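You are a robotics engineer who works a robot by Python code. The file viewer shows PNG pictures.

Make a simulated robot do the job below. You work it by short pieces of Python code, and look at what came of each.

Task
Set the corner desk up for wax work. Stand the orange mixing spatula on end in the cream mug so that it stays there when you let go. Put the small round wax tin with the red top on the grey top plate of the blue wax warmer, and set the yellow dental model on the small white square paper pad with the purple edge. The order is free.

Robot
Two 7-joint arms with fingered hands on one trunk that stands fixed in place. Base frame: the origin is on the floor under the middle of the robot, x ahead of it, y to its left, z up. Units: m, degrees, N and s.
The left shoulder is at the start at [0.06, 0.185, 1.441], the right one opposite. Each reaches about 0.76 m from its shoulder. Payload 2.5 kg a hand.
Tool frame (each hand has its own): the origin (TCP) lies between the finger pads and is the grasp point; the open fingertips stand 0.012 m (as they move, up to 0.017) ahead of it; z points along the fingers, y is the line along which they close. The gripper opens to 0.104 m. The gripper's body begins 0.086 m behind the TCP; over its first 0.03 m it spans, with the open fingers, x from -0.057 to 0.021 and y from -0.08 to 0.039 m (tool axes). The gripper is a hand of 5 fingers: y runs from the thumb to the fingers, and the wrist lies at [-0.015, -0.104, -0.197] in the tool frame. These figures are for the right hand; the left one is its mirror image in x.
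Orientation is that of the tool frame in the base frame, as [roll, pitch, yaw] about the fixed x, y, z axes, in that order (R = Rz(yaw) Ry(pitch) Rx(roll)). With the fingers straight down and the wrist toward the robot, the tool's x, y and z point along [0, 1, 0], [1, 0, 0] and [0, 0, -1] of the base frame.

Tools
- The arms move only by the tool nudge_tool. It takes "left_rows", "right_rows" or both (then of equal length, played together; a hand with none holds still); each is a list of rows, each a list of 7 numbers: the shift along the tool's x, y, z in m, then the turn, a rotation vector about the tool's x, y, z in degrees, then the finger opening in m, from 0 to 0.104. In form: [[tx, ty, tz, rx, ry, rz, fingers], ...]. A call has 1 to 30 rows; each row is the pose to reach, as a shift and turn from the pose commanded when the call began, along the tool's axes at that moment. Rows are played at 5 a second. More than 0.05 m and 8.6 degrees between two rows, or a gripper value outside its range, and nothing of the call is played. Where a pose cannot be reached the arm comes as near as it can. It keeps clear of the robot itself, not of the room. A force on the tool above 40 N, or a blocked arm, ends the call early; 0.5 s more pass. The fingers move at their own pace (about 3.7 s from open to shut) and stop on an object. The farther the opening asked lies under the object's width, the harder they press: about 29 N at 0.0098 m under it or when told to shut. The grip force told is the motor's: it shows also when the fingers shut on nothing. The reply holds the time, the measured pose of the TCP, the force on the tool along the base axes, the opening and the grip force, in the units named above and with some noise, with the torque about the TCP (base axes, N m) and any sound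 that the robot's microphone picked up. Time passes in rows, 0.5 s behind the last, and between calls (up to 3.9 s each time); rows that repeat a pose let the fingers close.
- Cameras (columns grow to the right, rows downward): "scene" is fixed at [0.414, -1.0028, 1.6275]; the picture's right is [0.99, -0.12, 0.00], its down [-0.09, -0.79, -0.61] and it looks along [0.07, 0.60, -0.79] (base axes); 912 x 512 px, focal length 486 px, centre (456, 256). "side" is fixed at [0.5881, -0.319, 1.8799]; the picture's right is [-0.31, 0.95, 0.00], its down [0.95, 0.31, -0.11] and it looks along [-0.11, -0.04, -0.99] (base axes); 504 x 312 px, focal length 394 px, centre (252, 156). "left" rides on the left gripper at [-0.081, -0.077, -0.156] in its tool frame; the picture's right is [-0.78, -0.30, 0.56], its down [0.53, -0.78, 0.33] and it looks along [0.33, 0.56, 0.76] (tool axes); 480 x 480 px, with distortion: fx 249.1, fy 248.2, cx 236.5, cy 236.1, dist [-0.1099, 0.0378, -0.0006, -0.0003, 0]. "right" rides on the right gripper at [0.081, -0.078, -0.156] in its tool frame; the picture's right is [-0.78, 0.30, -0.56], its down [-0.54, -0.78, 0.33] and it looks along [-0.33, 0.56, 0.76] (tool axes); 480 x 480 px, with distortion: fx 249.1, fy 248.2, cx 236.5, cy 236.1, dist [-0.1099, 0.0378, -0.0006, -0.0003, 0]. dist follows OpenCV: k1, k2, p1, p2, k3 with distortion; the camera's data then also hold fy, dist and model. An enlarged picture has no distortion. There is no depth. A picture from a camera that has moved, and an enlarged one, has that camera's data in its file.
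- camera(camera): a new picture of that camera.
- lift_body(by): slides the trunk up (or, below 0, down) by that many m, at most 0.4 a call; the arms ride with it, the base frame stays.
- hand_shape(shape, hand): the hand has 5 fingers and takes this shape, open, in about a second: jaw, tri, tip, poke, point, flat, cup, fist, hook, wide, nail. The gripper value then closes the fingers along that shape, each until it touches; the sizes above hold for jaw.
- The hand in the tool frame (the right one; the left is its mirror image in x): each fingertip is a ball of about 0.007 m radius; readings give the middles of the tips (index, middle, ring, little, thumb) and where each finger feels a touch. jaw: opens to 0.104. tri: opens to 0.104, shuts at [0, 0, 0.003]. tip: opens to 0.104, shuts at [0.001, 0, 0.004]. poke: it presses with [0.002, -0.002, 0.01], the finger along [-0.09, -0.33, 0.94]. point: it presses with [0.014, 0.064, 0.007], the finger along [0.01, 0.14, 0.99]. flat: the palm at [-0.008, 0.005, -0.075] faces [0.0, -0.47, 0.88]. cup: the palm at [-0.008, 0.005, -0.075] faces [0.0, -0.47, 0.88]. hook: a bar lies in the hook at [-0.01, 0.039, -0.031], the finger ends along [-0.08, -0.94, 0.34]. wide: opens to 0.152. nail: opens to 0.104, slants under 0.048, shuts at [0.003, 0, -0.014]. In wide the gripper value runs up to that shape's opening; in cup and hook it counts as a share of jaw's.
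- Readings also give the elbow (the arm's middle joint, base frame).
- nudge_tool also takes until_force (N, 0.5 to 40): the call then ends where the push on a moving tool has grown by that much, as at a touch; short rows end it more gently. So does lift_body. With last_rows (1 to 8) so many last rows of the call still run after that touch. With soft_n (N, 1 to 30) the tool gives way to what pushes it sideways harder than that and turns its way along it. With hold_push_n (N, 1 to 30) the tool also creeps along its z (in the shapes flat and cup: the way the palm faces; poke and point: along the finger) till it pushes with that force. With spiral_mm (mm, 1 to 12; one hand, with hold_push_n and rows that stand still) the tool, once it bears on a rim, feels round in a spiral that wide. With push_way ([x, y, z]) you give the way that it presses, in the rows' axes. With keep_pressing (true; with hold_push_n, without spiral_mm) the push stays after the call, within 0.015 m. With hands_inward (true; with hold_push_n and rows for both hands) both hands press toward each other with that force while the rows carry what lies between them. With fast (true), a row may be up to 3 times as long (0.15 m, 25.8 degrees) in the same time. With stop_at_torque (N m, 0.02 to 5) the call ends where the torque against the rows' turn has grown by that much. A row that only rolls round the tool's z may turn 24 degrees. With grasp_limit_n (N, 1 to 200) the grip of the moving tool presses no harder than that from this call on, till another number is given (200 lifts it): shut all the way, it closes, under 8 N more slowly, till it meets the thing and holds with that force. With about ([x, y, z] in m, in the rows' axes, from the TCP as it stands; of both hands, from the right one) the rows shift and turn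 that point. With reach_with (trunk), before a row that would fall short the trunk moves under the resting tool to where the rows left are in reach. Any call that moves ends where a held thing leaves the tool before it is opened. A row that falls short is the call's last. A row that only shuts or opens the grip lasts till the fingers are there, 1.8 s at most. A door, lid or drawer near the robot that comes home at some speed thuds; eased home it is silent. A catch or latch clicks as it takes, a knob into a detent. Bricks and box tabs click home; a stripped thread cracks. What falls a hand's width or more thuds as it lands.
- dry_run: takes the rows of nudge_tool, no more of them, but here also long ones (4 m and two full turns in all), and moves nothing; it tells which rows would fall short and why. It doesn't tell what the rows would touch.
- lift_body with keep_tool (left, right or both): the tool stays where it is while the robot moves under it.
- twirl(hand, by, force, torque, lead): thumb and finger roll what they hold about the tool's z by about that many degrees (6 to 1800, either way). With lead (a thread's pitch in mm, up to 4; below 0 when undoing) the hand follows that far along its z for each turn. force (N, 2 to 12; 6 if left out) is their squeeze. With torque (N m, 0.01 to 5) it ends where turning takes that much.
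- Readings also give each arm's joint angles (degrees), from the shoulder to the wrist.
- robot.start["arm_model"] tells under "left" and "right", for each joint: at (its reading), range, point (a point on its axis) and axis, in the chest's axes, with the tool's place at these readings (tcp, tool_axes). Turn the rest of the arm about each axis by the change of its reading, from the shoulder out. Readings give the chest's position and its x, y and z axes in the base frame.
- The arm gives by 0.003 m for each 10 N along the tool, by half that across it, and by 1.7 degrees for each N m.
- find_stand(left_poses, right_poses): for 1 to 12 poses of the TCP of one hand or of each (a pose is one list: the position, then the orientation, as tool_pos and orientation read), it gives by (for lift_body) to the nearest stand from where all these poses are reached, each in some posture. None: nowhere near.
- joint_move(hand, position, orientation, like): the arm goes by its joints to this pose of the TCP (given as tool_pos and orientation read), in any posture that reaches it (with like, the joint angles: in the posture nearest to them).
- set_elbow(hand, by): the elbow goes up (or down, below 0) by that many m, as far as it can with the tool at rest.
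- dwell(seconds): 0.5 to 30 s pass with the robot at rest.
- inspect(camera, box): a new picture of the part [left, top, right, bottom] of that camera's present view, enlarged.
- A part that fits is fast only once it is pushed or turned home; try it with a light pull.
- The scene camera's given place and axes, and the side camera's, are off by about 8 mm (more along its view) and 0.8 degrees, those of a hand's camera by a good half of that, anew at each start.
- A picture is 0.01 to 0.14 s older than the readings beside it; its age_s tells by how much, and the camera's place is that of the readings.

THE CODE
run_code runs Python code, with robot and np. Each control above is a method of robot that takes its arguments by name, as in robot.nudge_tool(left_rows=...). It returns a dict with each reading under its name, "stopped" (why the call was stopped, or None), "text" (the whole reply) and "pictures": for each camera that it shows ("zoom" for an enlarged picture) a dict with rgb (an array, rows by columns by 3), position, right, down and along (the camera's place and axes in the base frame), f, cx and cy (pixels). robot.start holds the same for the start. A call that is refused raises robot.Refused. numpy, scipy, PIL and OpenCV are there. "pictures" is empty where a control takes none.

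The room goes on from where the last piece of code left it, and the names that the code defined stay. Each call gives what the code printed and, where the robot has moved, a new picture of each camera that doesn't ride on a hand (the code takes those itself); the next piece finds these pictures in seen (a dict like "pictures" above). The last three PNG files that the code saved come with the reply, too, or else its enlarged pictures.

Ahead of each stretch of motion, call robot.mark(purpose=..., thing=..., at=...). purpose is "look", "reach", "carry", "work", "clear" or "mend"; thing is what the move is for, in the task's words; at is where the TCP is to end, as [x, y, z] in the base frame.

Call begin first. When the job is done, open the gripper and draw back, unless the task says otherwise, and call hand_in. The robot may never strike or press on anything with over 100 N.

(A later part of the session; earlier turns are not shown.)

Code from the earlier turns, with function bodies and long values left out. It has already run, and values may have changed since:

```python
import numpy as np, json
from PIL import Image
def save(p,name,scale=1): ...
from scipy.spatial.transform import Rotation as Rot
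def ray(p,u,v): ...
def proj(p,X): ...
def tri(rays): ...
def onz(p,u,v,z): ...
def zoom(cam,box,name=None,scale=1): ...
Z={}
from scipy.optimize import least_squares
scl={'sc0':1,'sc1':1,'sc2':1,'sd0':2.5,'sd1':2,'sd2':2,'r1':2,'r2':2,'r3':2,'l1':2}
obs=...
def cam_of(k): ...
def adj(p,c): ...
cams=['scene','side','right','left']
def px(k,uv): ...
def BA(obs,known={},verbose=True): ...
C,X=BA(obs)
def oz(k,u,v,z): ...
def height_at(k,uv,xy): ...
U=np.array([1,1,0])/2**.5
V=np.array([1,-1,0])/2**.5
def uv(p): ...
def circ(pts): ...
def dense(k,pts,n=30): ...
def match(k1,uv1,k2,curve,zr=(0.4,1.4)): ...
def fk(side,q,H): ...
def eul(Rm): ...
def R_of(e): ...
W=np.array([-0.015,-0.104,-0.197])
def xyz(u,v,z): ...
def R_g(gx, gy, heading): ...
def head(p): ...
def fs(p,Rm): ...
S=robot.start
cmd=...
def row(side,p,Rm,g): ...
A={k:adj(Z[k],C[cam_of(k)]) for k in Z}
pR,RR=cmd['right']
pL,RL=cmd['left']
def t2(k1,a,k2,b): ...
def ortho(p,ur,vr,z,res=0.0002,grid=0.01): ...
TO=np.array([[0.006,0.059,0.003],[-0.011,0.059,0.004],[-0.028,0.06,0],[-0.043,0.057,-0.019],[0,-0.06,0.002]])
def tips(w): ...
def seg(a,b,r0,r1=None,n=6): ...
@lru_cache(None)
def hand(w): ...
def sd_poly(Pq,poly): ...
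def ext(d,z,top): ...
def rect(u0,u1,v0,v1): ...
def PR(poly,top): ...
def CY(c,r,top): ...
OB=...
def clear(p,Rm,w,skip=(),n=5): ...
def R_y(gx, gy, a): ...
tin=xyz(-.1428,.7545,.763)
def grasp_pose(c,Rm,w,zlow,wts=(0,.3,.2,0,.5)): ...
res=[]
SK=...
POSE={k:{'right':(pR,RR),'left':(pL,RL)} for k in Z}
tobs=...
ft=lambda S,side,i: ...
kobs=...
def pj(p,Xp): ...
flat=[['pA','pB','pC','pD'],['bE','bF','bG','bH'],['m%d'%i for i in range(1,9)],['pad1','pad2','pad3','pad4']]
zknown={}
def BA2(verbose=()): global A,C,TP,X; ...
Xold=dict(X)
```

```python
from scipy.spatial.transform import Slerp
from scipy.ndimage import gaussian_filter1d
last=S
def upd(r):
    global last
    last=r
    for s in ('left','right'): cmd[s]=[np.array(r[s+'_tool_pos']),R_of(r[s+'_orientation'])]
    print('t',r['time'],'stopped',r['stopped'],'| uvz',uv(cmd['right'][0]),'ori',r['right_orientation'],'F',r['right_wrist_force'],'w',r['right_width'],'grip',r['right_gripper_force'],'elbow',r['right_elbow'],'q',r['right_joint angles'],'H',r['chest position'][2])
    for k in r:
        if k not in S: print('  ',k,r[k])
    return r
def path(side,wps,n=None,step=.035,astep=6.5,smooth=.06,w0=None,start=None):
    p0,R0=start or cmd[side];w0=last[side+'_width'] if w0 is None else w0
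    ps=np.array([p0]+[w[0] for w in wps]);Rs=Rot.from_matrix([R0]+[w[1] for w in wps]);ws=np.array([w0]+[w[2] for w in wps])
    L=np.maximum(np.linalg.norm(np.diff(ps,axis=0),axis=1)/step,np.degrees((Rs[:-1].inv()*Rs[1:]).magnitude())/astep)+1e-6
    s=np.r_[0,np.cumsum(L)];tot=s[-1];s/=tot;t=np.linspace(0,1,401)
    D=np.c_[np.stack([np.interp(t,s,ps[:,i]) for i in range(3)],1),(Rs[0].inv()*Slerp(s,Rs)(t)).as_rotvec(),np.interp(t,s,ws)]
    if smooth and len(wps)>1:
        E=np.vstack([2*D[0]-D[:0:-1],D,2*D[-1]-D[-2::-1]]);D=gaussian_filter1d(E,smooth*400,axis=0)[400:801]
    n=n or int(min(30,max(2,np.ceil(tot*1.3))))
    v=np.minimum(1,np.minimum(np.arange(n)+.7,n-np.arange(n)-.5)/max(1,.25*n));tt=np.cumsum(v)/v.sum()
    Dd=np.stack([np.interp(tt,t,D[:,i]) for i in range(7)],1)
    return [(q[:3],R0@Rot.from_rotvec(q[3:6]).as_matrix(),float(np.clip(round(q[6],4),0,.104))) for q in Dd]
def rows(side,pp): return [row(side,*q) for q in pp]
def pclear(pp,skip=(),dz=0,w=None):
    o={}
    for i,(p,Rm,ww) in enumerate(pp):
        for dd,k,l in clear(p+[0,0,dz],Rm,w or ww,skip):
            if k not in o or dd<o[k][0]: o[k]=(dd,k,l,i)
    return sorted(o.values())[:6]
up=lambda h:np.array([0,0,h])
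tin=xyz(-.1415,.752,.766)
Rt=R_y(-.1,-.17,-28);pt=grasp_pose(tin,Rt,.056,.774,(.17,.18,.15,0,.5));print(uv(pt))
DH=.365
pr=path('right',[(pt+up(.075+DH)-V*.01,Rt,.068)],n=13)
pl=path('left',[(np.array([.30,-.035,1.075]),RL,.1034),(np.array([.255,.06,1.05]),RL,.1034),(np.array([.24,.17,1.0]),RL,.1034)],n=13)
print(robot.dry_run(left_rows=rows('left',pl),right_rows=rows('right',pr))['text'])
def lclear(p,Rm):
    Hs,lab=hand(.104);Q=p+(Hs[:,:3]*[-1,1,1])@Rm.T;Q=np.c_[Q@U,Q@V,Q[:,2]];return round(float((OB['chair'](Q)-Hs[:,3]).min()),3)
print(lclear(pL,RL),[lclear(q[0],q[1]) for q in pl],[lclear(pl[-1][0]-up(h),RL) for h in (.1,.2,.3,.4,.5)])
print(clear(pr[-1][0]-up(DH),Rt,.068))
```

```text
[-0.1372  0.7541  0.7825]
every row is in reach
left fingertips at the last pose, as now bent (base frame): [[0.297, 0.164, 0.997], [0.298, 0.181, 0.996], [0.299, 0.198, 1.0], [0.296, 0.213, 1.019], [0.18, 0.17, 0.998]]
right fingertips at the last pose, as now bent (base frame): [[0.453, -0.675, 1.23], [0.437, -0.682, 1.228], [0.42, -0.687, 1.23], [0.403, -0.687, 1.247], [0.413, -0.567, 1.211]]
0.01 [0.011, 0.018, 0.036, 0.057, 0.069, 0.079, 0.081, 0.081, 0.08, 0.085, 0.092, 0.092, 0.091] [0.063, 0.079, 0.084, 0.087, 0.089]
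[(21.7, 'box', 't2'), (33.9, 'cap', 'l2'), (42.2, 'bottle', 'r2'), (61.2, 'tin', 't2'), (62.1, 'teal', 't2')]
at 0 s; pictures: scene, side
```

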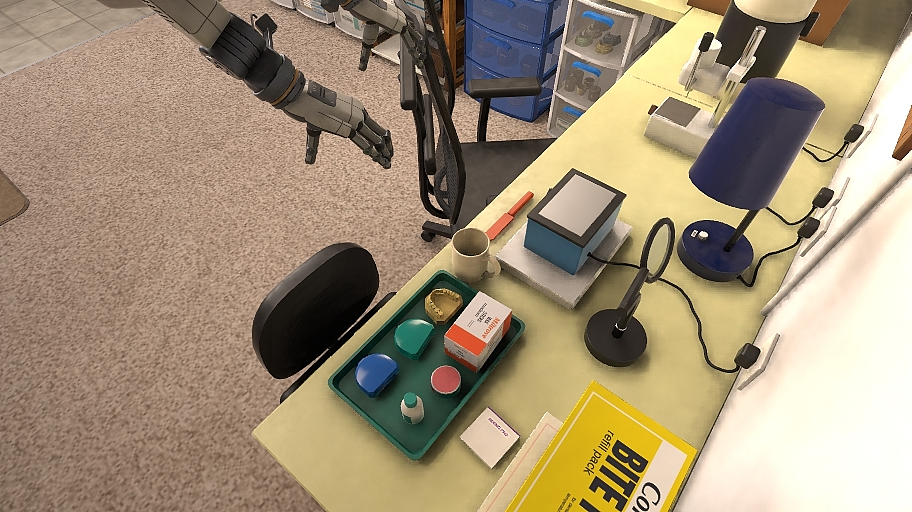

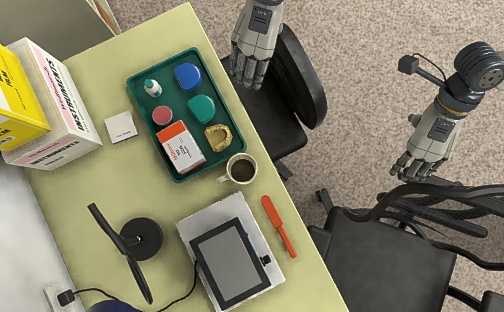

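```python
robot.mark(purpose='reach',thing='wax tin',at=[float(a) for a in pt])
r=upd(robot.nudge_tool(left_rows=rows('left',pl),right_rows=rows('right',pr)))
print(r['left_tool_pos'],r['left_elbow'],pr[-1][0],r['right_tool_pos'])
def snap(key,cam,Xc,half,name=None,scale=2):
    p=adj(robot.camera(camera=cam)['pictures'][cam],C[cam]);c=pj(p,np.array(Xc))[0];h,w=p['rgb'].shape[:2]
    c=np.clip(c,[half,half],[w-half,h-half])
    Z[key]=zoom(cam,[int(c[0]-half),int(c[1]-half),int(c[0]+half),int(c[1]+half)],name,scale);scl[key]=scale
    A[key]=adj(Z[key],C[cam]);POSE[key]={s:tuple(cmd[s]) for s in cmd};return A[key]
tp=lambda v:cmd['right'][0]+cmd['right'][1]@np.array(v)
snap('sc8','scene',tp([-.01,0,-.06]),75,'a.png',1.5)
snap('sd8','side',tp([-.01,0,-.06]),60,'b.png',2.5)
save(robot.camera(camera='left')['pictures']['left'],'c.png',1.5)
for k in ('sc8','sd8'): print(k,{n:np.round(pj(A[k],tp(TP[n]))[0]*scl[k]) for n in TP})
```

```text
t 3.4 stopped None | uvz [-0.1365  0.7435  1.2232] ori [170.5, -5.6, 18.2] F [0.7, -0.2, -0.9] w 0.0695 grip 0.1 elbow [0.2214, -0.3606, 1.5695] q [-46.4, 141.3, -29.6, 78.2, 86.3, -14.6, 114.3] H 1.4404
   left joints allow a turn about the tool's z of [60.0, -90.0]
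   right joints allow a turn about the tool's z of [50.0, -90.0]
[0.2381, 0.1694, 1.0] [0.0724, 0.4194, 1.3008] [ 0.4292 -0.6232  1.2225] [0.4292, -0.6223, 1.2232]
sc8 {'s_wl': array([482.,  34.]), 's_wi': array([602.,  -9.]), 's_fl': array([547., 175.]), 's_fi': array([667., 132.])}
sd8 {'s_wl': array([694.,  12.]), 's_wi': array([686., 115.]), 's_fl': array([592.,  51.]), 's_fi': array([583., 151.])}
at 3 s; pictures: scene, side, a.png, b.png, c.png
```

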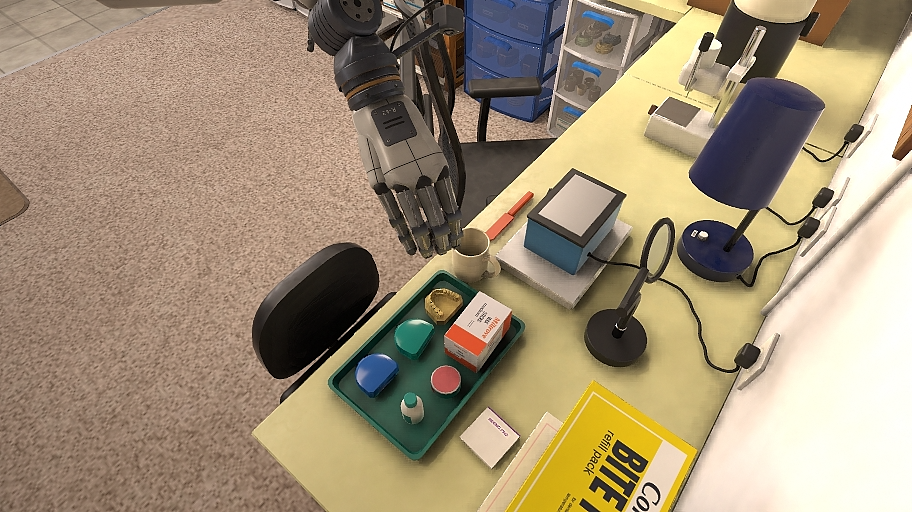

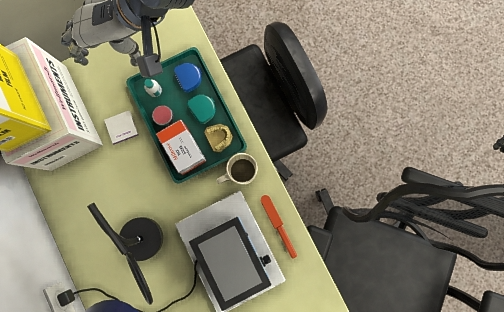

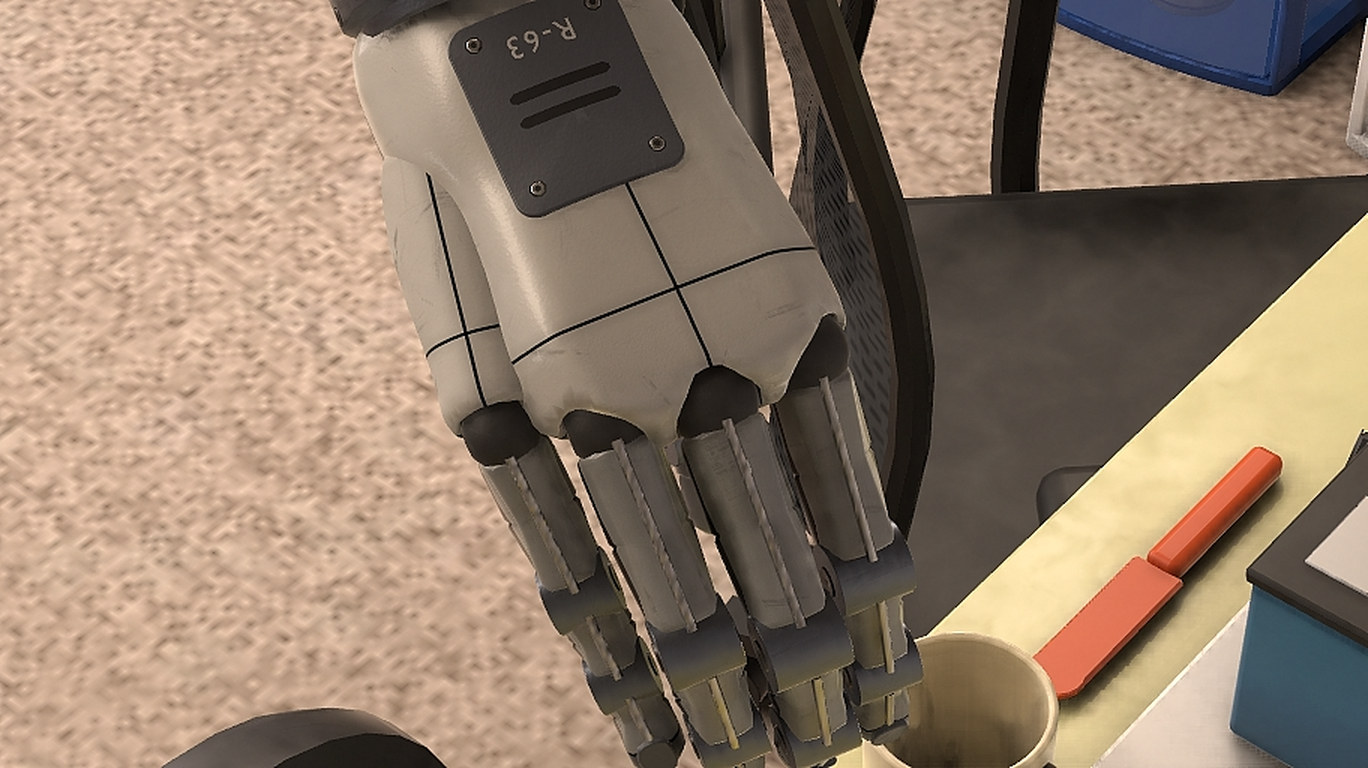

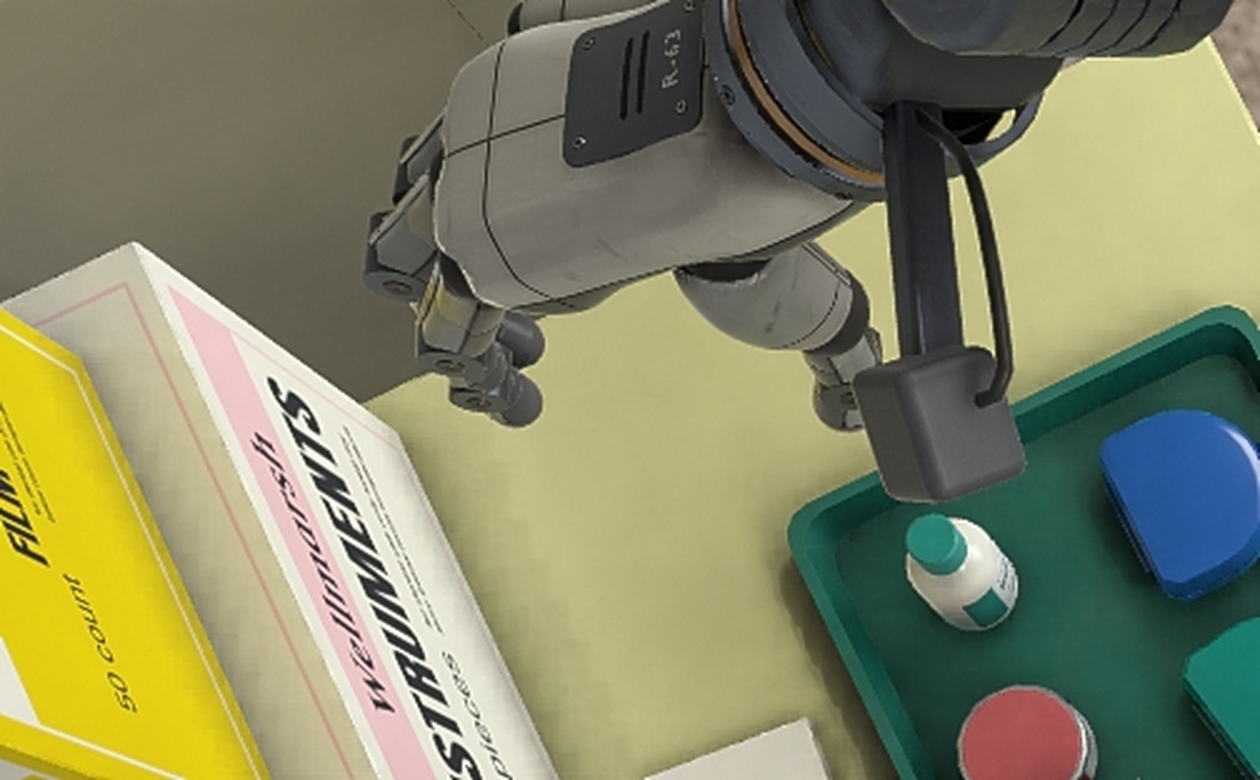

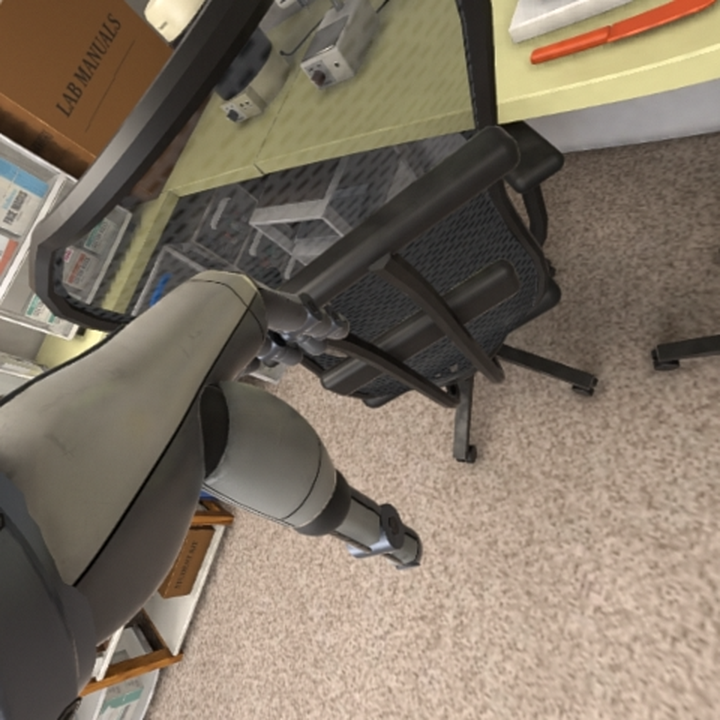

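```python
for n,a,b in [('s_wl',(473,45),(690,4)),('s_wi',(593,1),(682,106)),('s_fl',(537,188),(589,42)),('s_fi',(657,143),(579,141))]:
    tobs[n][('sc8','right')]=a;tobs[n][('sd8','right')]=b
kobs.append(('sd8',(514,398),ft(last,'right',0),.001))
snap('r5','right',xyz(-.06,.79,.8),75,'c.png',2)
r=upd(robot.lift_body(by=-DH))
snap('sc9','scene',tp([-.01,0,-.05]),55,'a.png',1.5)
snap('sd9','side',tp([-.01,0,-.05]),38,'b.png',2.5)
for k in ('sc9','sd9'): print(k,{n:np.round(pj(A[k],tp(TP[n]))[0]*scl[k]) for n in TP})
print(r['left_wrist_force'],r['right_fingertips'])
```

```text
t 8.5 stopped None | uvz [-0.1364  0.7428  0.859 ] ori [170.4, -5.6, 18.3] F [-0.6, -0.6, 0.2] w 0.0695 grip 0.1 elbow [0.2188, -0.362, 1.2063] q [-46.4, 141.5, -29.7, 78.3, 86.1, -14.5, 114.5] H 1.076
sc9 {'s_wl': array([514., 125.]), 's_wi': array([615.,  80.]), 's_fl': array([570., 251.]), 's_fi': array([670., 206.])}
sd9 {'s_wl': array([731., 206.]), 's_wi': array([727., 308.]), 's_fl': array([624., 231.]), 's_fi': array([619., 332.])}
[0.1, -0.1, 0.3] [[0.0057, 0.0408, 0.0031], [-0.0111, 0.042, 0.004], [-0.0272, 0.0415, 0.0005], [-0.0416, 0.0425, -0.0114], [0.0002, -0.0426, 0.0029]]
at 8 s; pictures: scene, side, c.png, a.png, b.png
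```

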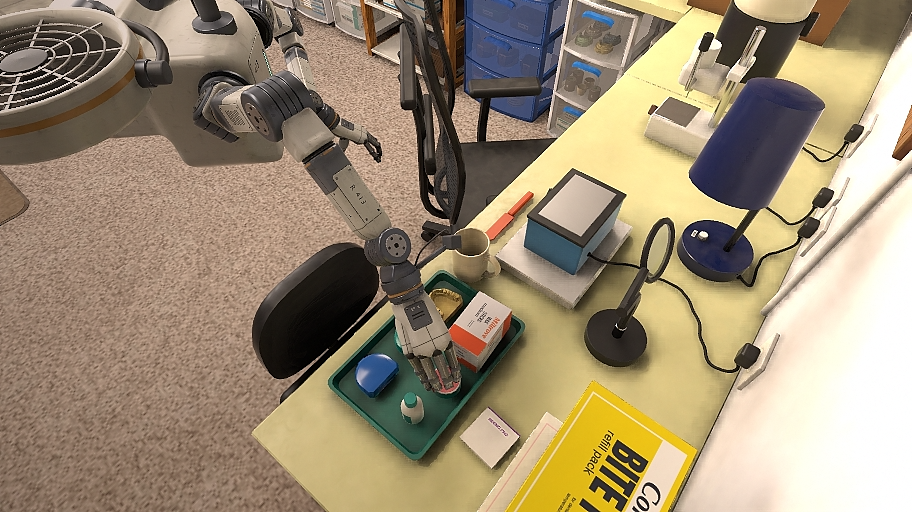

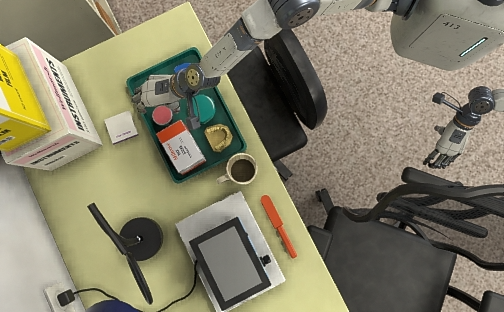

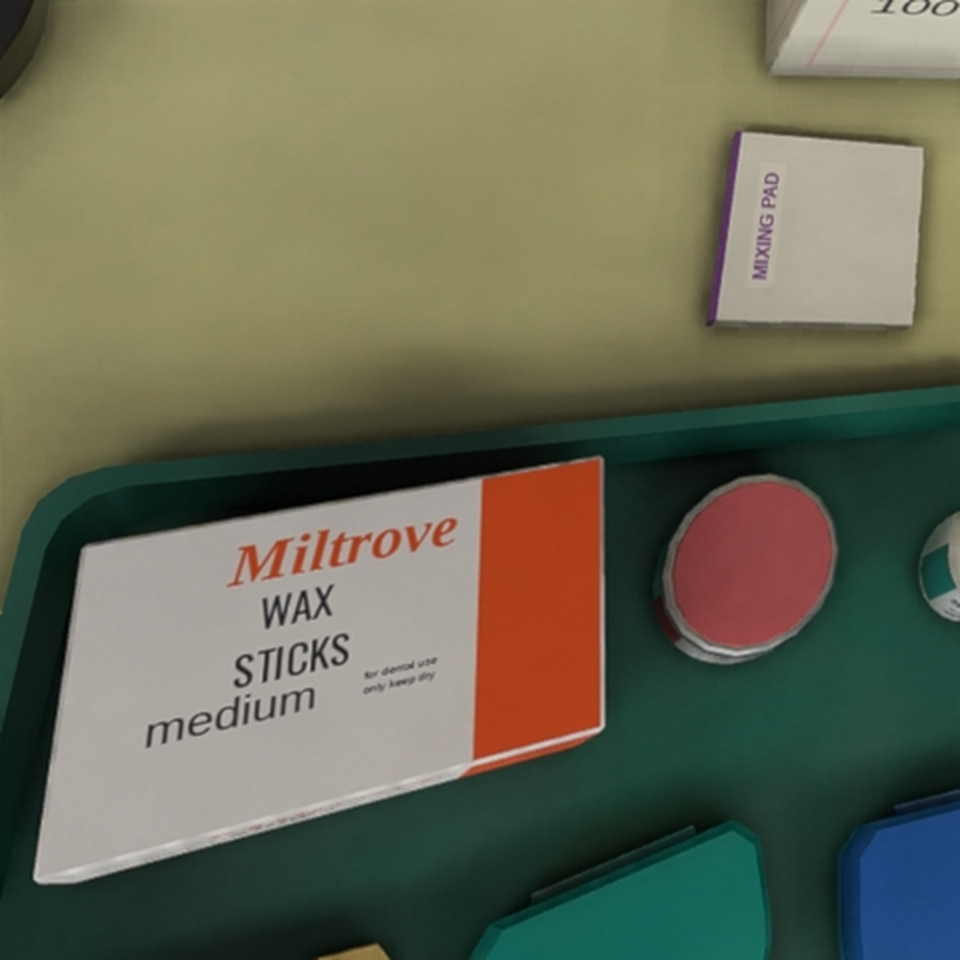

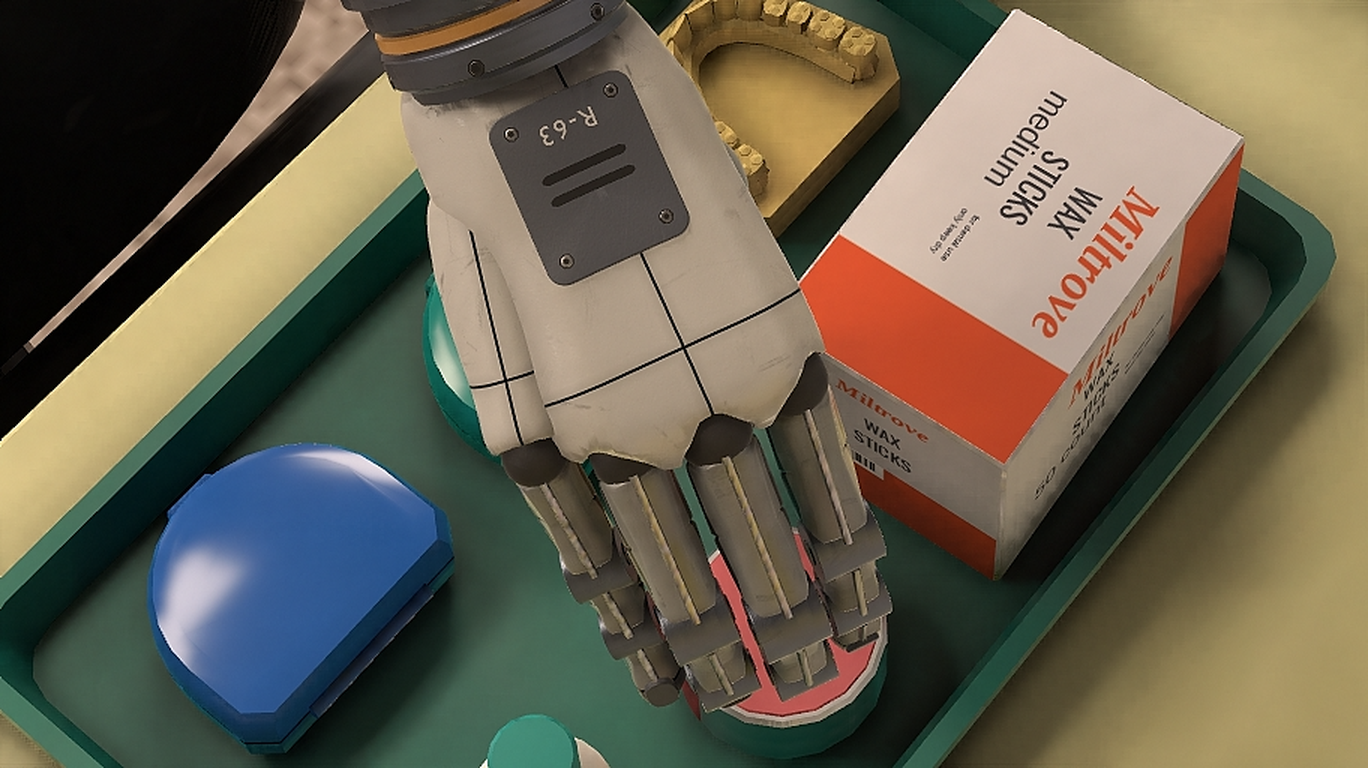

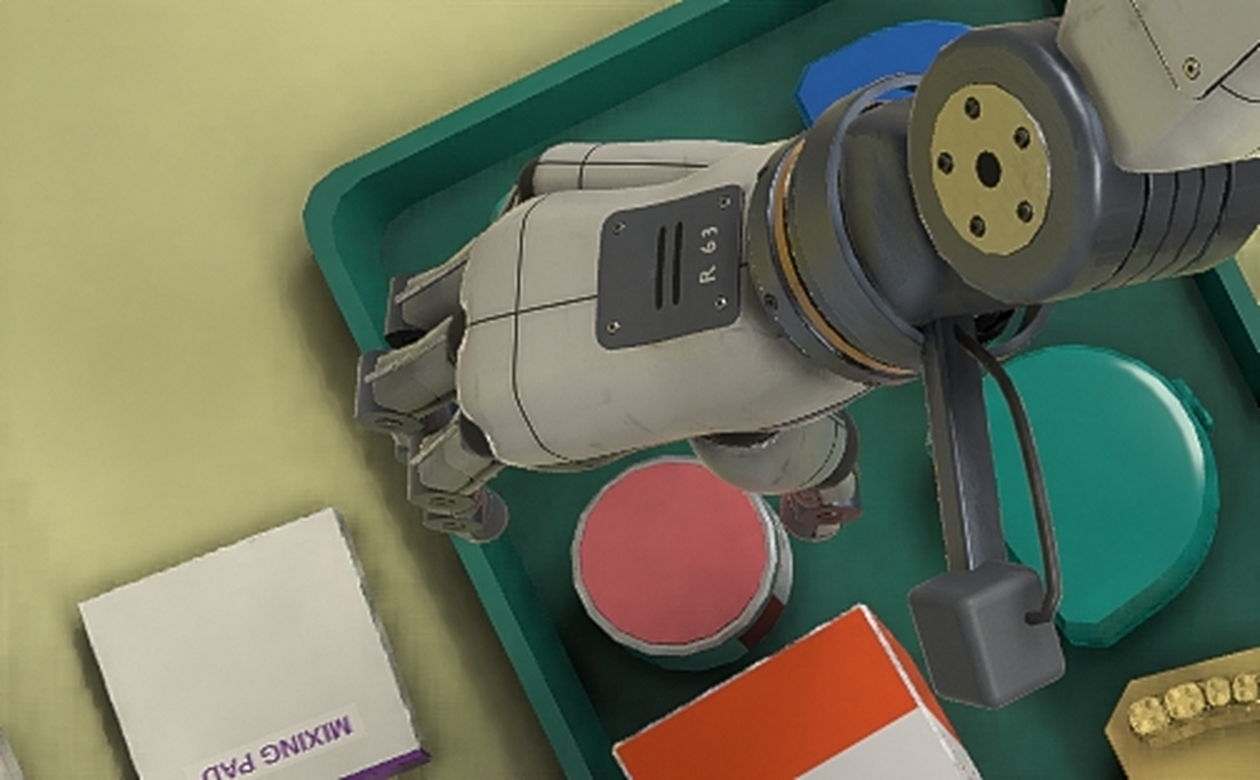

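```python
for n,a,b in [('s_wl',(511,134),(725,202)),('s_wi',(610,90),(721,302)),('s_fl',(566,261),(619,227)),('s_fi',(666,216),(614,327))]:
    tobs[n][('sc9','right')]=a;tobs[n][('sd9','right')]=b
kobs+= [('sd9',(481,515),ft(last,'right',0),.001),('sd9',(808,514),ft(last,'right',4),.001)]
for n,q in [('bE',(36,877)),('bF',(83,547)),('bG',(602,457)),('bH',(603,725)),('tin',(751,566)),('pad1',(707,321)),('pad2',(735,131)),('pad3',(924,147)),('pad4',(912,323))]: obs[n]['r5']=q
for n,q in [('bG',(614,748)),('bH',(862,605)),('tin',(674,555)),('pad1',(424,758)),('pad3',(79,604)),('pad4',(331,507))]: obs[n]['sd9']=q;obs[n].pop('sd1')
for n,q in [('bE',(1015,9)),('bF',(1242,137)),('bG',(1004,467))]: obs[n]['sc9']=q
obs['tin']['sc4']=(693.5,267)
snap('r6','right',xyz(-.13,.78,.8),100,'a.png',2)
save(robot.camera(camera='right')['pictures']['right'],'b.png',2)
```

```text
at 8 s; pictures: a.png, b.png
```

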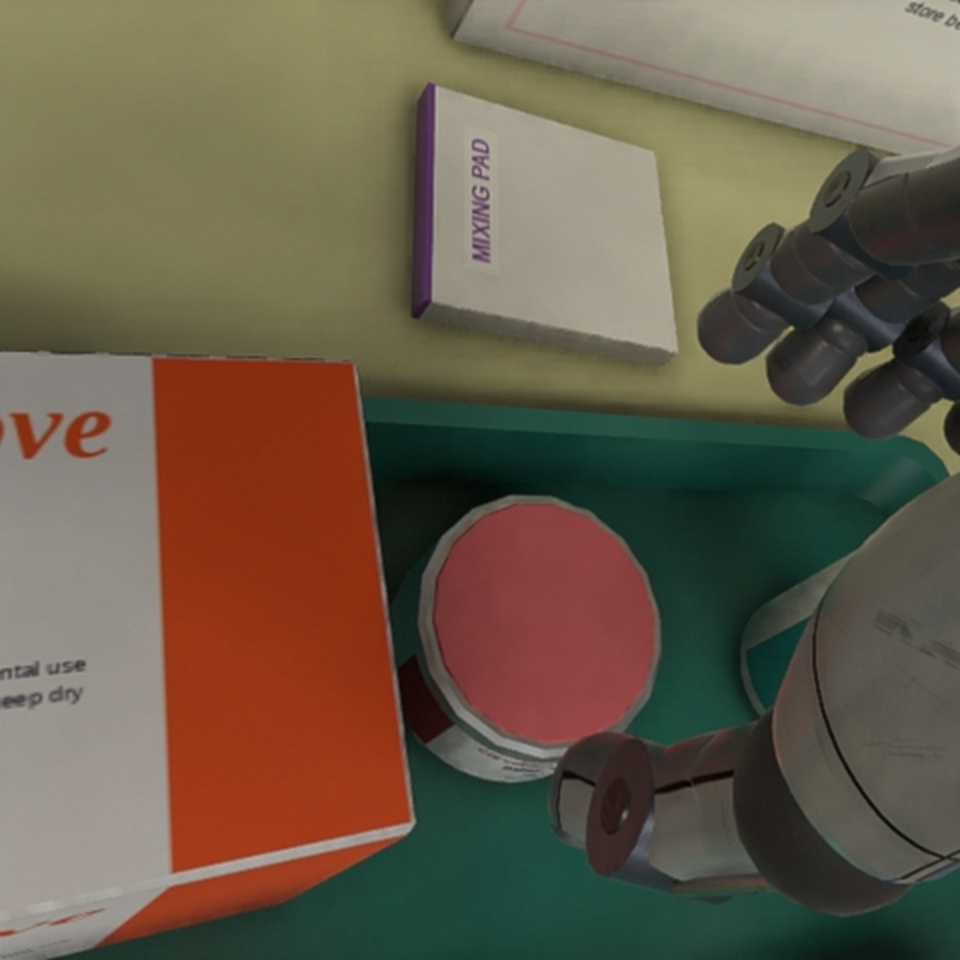

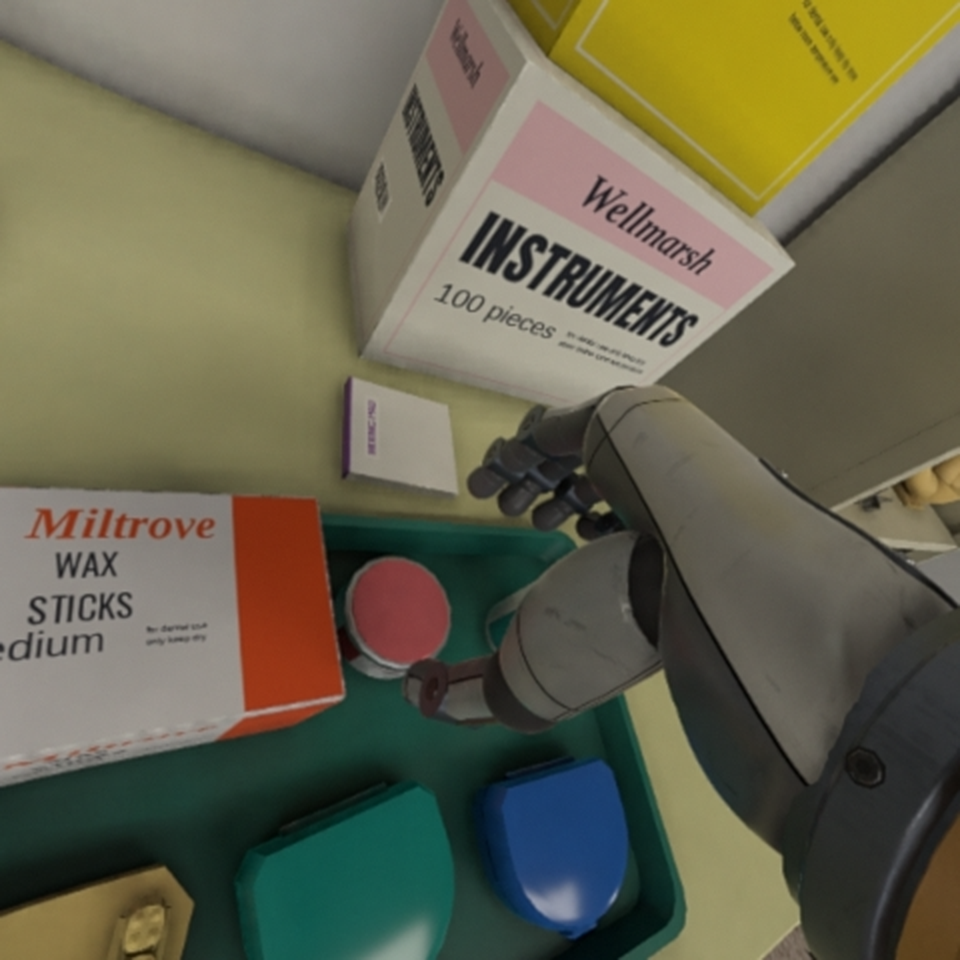

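```python
for n,q in [('bG',(354,363)),('bH',(412,823)),('tin',(541,621)),('pad1',(426,302)),('pad2',(430,83)),('pad3',(654,151)),('pad4',(677,352))]: obs[n]['r6']=q
kobs+= [('r6',(732,328),ft(last,'right',0),.0007),('r6',(801,370),ft(last,'right',1),.0007),('r6',(877,405),ft(last,'right',2),.0007)]
obs['pad1']['sc4']=(1076,509)
BA2(['pA','pB','bH','bG','m1','m4','tin','sh','pad1','pad3','desk','Hb','mug'])
# similarity from the first fit to the present one, to carry the obstacle model along
nn=[n for n in X if n in Xold and not n.startswith('pad')];Aa=np.array([uv(Xold[n]) for n in nn]);Bb=np.array([uv(X[n]) for n in nn])
ma,mb=Aa.mean(0),Bb.mean(0);Rs_,_=Rot.align_vectors(Aa-ma,Bb-mb);sc_=np.linalg.norm(Aa-ma)/np.linalg.norm(Bb-mb)
print(sc_,mb-ma,Rs_.as_rotvec(degrees=True))
def oz(k,u,v,z): return onz(A[k],u/scl[k],v/scl[k],z)
zt=X['tin'][2];zf=X['Hb'][2]
print(circ([uv(oz('sc4',*q,zt)) for q in [(694,138),(829,245),(829,290),(694,400),(558,290),(558,245),(606,168),(782,168),(606,368),(782,368)]])[:2])
print('pad bottom',height_at('r6',(662,367),X['pad4']),height_at('r6',(412,317),X['pad1']))
print('model bottom',height_at('sc3',(635,497),X['m1']),height_at('sc3',(567,495),X['m2']))
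print('cap',uv(tri([ray(A['sc4'],371/1.5,435/1.5),ray(A['sd8'],932/2.5,538/2.5)])[0]))
Image.fromarray(np.hstack([ortho(A[k],(-.26,-.08),(.69,.83),X['m1'][2],res=.00025) for k in ('r6','sc4')])).save('a.png')
```

```text
rms 0.7377324682843694
scene [-0.0005 -0.0151 -0.001 ] [-0.1011 -0.4744 -0.0572]
side [0.0028 0.0004 0.0105] [ 0.2505 -0.0066 -0.041 ]
right [ 0.0011 -0.0042  0.0002] [-0.1911  0.2321 -0.1022]
left [-0.0005  0.0012  0.0093] [-0.3076  0.1627  0.1355]
pA [0.369  0.7015 0.8973] [('sc2', [-0.0, -0.6]), ('sd2', [0.7, 0.2]), ('r1', [0.1, 0.4]), ('l1', [0.1, -0.4])]
pB [0.2204 0.7012 0.8976] [('sc2', [0.1, -0.3]), ('sd2', [-0.3, 0.4]), ('r1', [0.1, 1.0]), ('l1', [-0.2, 0.3])]
bH [-0.0925  0.7081  0.8379] [('sc1', [-0.2, 0.5]), ('r2', [0.5, 0.0]), ('r5', [-0.9, 0.7]), ('sd9', [-0.5, -0.1]), ('r6', [0.1, 0.0])]
bG [-0.0876  0.7814  0.8381] [('sc1', [0.2, 1.0]), ('r2', [0.9, 0.3]), ('r5', [-0.6, 0.5]), ('sd9', [-0.0, -0.0]), ('sc9', [-0.1, 0.0]), ('r6', [-0.1, 0.1])]
m1 [-0.0457  0.6677  0.7841] [('sd3', [-0.2, 0.1]), ('sc3', [-0.5, 0.3]), ('r4', [-0.2, -0.7])]
m4 [-0.0296  0.6022  0.784 ] [('sd3', [-0.3, -0.3]), ('sc3', [-0.4, 0.3]), ('r4', [-0.2, -1.0])]
tin [-0.1406  0.7501  0.7898] [('sc1', [0.5, 0.4]), ('r5', [-0.1, -1.1]), ('sd9', [1.1, 0.7]), ('sc4', [-0.2, -0.1]), ('r6', [0.6, 0.2])]
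sh [0.3743 0.6007 0.7732] [('sc2', [0.7, -0.2]), ('sd2', [0.9, -0.5]), ('r1', [0.0, 0.2]), ('l1', [0.3, 0.0])]
pad1 [-0.127   0.8377  0.7732] [('sc1', [-0.2, -0.9]), ('r5', [0.8, -0.1]), ('sd9', [0.1, -1.2]), ('r6', [-1.9, -0.4]), ('sc4', [0.0, 0.2])]
pad3 [-0.2085  0.9046  0.7737] [('sc1', [0.1, 1.5]), ('r5', [-0.6, 0.7]), ('sd9', [0.0, 0.1]), ('r6', [-0.1, 0.2])]
desk [-0.4241  0.5362  0.763 ] [('sc1', [0.1, 0.0]), ('sd0', [0.1, -0.3])]
Hb [-0.0933  0.7085  0.7686] [('r4', [0.0, -0.2]), ('sc4', [-0.1, 0.1])]
mug [0.1003 0.6201 0.8573] [('sc2', [-0.4, 0.7]), ('sd2', [0.4, -0.3]), ('r1', [-0.6, -0.4]), ('r2', [0.8, -0.4])]
s_wl [-0.0252 -0.0238 -0.1344] [('sd5', [-0.1, 0.2]), ('sc7', [0.1, 0.5]), ('sd6', [-0.2, 0.3]), ('sc8', [-0.1, -0.1]), ('sd8', [-0.1, -0.3]), ('sc9', [0.3, -0.9]), ('sd9', [0.2, 0.1])]
s_wi [-0.0009 -0.0238 -0.1344] [('sd5', [-0.1, 0.1]), ('sc7', [0.6, 0.7]), ('sd6', [0.2, -0.0]), ('sc8', [-0.2, -0.1]), ('sd8', [-0.2, -0.4]), ('sc9', [0.4, -1.1]), ('sd9', [0.2, 0.4])]
s_fl [-0.0252  0.0008 -0.116 ] [('sd5', [-0.1, -0.0]), ('sc7', [-0.2, 0.8]), ('sd6', [-0.1, 0.8]), ('sc8', [-0.1, -0.2]), ('sd8', [-0.2, -0.2]), ('sc9', [0.3, -1.1]), ('sd9', [0.2, 0.1])]
s_fi [-0.0009  0.0008 -0.1157] [('sd5', [-0.1, 0.1]), ('sc7', [0.0, 0.9]), ('sd6', [-0.0, 0.3]), ('sc7', [0.4, -0.6]), ('sc8', [-0.1, -0.0]), ('sd8', [0.1, 0.1]), ('sc9', [0.3, -1.0]), ('sd9', [0.3, 0.2])]
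[('r2', [0.4, 0.6]), ('r3', [1.1, -1.5]), ('l3', [-0.1, -0.7]), ('l3', [-0.9, -0.6]), ('sc7', [-0.4, -0.1]), ('sc7', [0.1, 0.2]), ('sd5', [0.9, -2.2]), ('sd6', [1.0, -2.2]), ('sd5', [0.8, -1.2]), ('sd8', [0.7, 0.1]), ('sd9', [0.7, 0.1]), ('sd9', [2.7, -0.9]), ('r6', [0.2, -0.2]), ('r6', [-0.2, -0.1]), ('r6', [-0.8, 0.8])]
1.0109405562288054 [-0.0004 -0.0037  0.0053] [-0.1321 -0.2166  0.0279]
(array([-0.1404,  0.7501]), np.float64(0.02795385890762493))
pad bottom [ 0.4447 -0.7305  0.7636] [ 0.5024 -0.6821  0.7653]
model bottom [ 0.4398 -0.5045  0.7686] [ 0.4247 -0.5024  0.769 ]
cap [-0.2208  0.74    0.8451]
at 8 s; pictures: a.png
```

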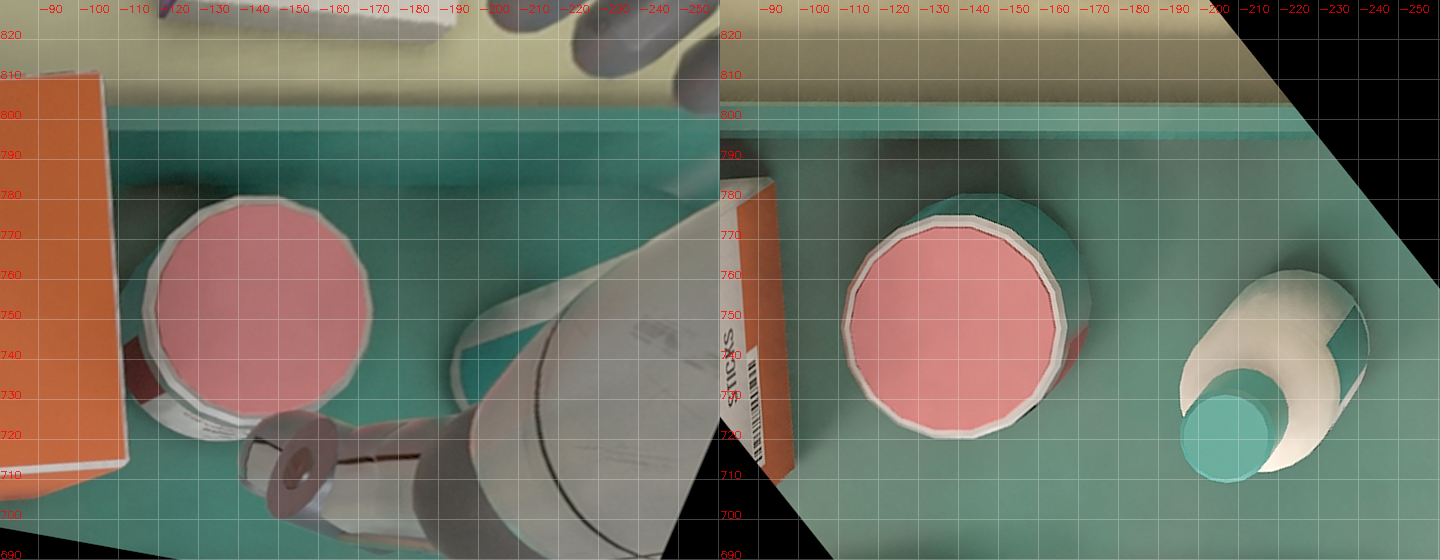

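```python
TO[3]=[-.0415,.0587,-.0115];hand.cache_clear()
def toold(Q): return ma+sc_*Rs_.apply(Q-mb)
def clear(p,Rm,w,skip=(),n=5,extra=None):
    Hs,lab=hand(round(w,3))
    if extra is not None: Hs=np.vstack([Hs,extra]);lab=lab+['load']*len(extra)
    Q=p+Hs[:,:3]@Rm.T;Q=toold(np.c_[Q@U,Q@V,Q[:,2]]);o=[]
    for k,f in OB.items():
        if k in skip: continue
        dd=f(Q)/sc_-Hs[:,3];i=dd.argmin();o.append((round(float(dd[i])*1000,1),k,lab[i]))
    return sorted(o)[:n]
print(toold(np.array([[-.1405,.750,.790],[-.14,.797,.784],[-.2208,.74,.845]])))
tin=xyz(-.1405,.750,.7688)
for gx,gy in [(-.1,-.17),(-.05,-.17),(0,-.17)]:
  for a in (-32,-28,-24):
    Rm=R_y(gx,gy,a);p=grasp_pose(tin,Rm,.056,.7688+.008,(.19,.18,.13,0,.5))-Rm[:,1]*[.0015,.0015,0]
    T=p+tips(.066)@Rm.T
    print(gx,gy,a,round(np.linalg.norm((Rm@W)[:2]),3),'h',np.round((T[:,2]-.7688)*1000),'gap',np.round((np.linalg.norm((T-tin)[:,:2],axis=1)-.035)*1000,1),clear(p,Rm,.066,skip=('desk','trayfloor','tin'),n=4))
print(uv(X['pB']),uv(X['pD']))
```

```text
[[-0.1425  0.7544  0.7835]
 [-0.142   0.8019  0.7773]
 [-0.2239  0.7444  0.8388]]
-0.1 -0.17 -32 0.14 h [21. 18. 21. 31.  7.] gap [ 4.7  4.2 10.7 18.7  6.9] [(0.9, 'bottle', 'l1'), (3.0, 'rim', 'i2'), (5.7, 'box', 't0'), (7.6, 'cap', 'l0')]
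-0.1 -0.17 -28 0.14 h [21. 18. 21. 31.  7.] gap [ 4.7  4.2 10.7 18.7  6.9] [(2.1, 'bottle', 'l1'), (2.4, 'rim', 'i2'), (8.0, 'cap', 'l0'), (9.6, 'box', 't0')]
-0.1 -0.17 -24 0.14 h [21. 18. 21. 31.  7.] gap [ 4.7  4.2 10.7 18.7  6.9] [(2.0, 'rim', 'i2'), (3.9, 'bottle', 'l1'), (8.0, 'cap', 'l0'), (13.6, 'box', 't0')]
-0.05 -0.17 -32 0.138 h [20. 19. 22. 33.  7.] gap [ 4.7  4.1 10.5 18.1  6.8] [(2.8, 'rim', 'i2'), (3.1, 'bottle', 'l1'), (3.2, 'box', 't0'), (10.1, 'cap', 'l0')]
-0.05 -0.17 -28 0.138 h [20. 19. 22. 33.  7.] gap [ 4.7  4.1 10.5 18.1  6.8] [(2.2, 'rim', 'i2'), (4.7, 'bottle', 'l1'), (6.9, 'box', 't0'), (10.8, 'cap', 'l0')]
-0.05 -0.17 -24 0.138 h [20. 19. 22. 33.  7.] gap [ 4.7  4.1 10.5 18.1  6.8] [(1.7, 'rim', 'i2'), (6.8, 'bottle', 'l1'), (10.5, 'box', 't0'), (11.3, 'cap', 'l0')]
0 -0.17 -32 0.137 h [20. 19. 24. 35.  7.] gap [ 4.8  4.1 10.3 17.3  6.8] [(0.7, 'box', 't0'), (2.7, 'rim', 'i2'), (5.5, 'bottle', 'l1'), (12.7, 'cap', 'l0')]
0 -0.17 -28 0.137 h [20. 19. 24. 35.  7.] gap [ 4.8  4.1 10.3 17.3  6.8] [(2.0, 'rim', 'i2'), (4.0, 'box', 't0'), (7.3, 'bottle', 'l1'), (13.7, 'cap', 'l0')]
0 -0.17 -24 0.137 h [20. 19. 24. 35.  7.] gap [ 4.8  4.1 10.3 17.3  6.8] [(1.5, 'rim', 'i2'), (7.5, 'box', 't0'), (9.3, 'bottle', 'l1'), (14.6, 'cap', 'l0')]
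[0.2204 0.7012 0.8976] [0.3691 0.8004 0.8974]
at 8 s; pictures: none, as the robot has not moved
```

```python
Rt=R_y(-.08,-.15,-25);pt=grasp_pose(tin,Rt,.066,.7688+.0080,(.19,.18,.13,0,.5))-Rt[:,1]*[.0025,.0025,0]
pp=path('right',[(pt+up(.045),Rt,.064),(pt,Rt,.064)],n=10)
print(uv(pt),pclear(pp,skip=('desk',),w=.066))
robot.mark(purpose='reach',thing='wax tin',at=[float(a) for a in pt])
r=upd(robot.nudge_tool(right_rows=rows('right',pp),until_force=4))
snap('sc10','scene',tp([0,0,-.02]),42,'a.png',1.2)
snap('r7','right',tp([0,0,0]),80,'b.png',2)
print(r['right_fingertips'])
```

```text
[-0.1356  0.7495  0.7853] [(0.2, 'trayfloor', 't2', 9), (2.3, 'rim', 'i2', 9), (3.1, 'tin', 'm2', 8), (4.4, 'bottle', 'l1', 9), (9.1, 'cap', 'l0', 9), (12.0, 'box', 't1', 6)]
t 12.5 stopped stopped in row 10 (right hand): the force on the tool changed by as much as was asked; the commanded pose now lies on the row's line, as far along as the tool got | uvz [-0.1344  0.7505  0.7863] ori [171.3, -4.8, 20.5] F [-0.2, 0.9, 0.3] w 0.0654 grip 0.1 elbow [0.2072, -0.3991, 1.1461] q [-58.2, 128.3, -10.8, 69.8, 68.7, -21.2, 118.3] H 1.0749
   right_touch [None, None, None, None, [-0.0055, -0.0425, 0.0113]]
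   right joints allow a turn about the tool's z of [20.0, -60.0]
   stopped in row 10 (right hand) the force on the tool changed by as much as was asked; the commanded pose now lies on the row's line, as far along as the tool got
[[0.0061, 0.0393, 0.0042], [-0.0108, 0.0394, 0.0035], [-0.027, 0.0405, -0.0001], [-0.0429, 0.0412, -0.0119], [0.0, -0.0399, 0.003]]
at 12 s; pictures: scene, side, a.png, b.png
```

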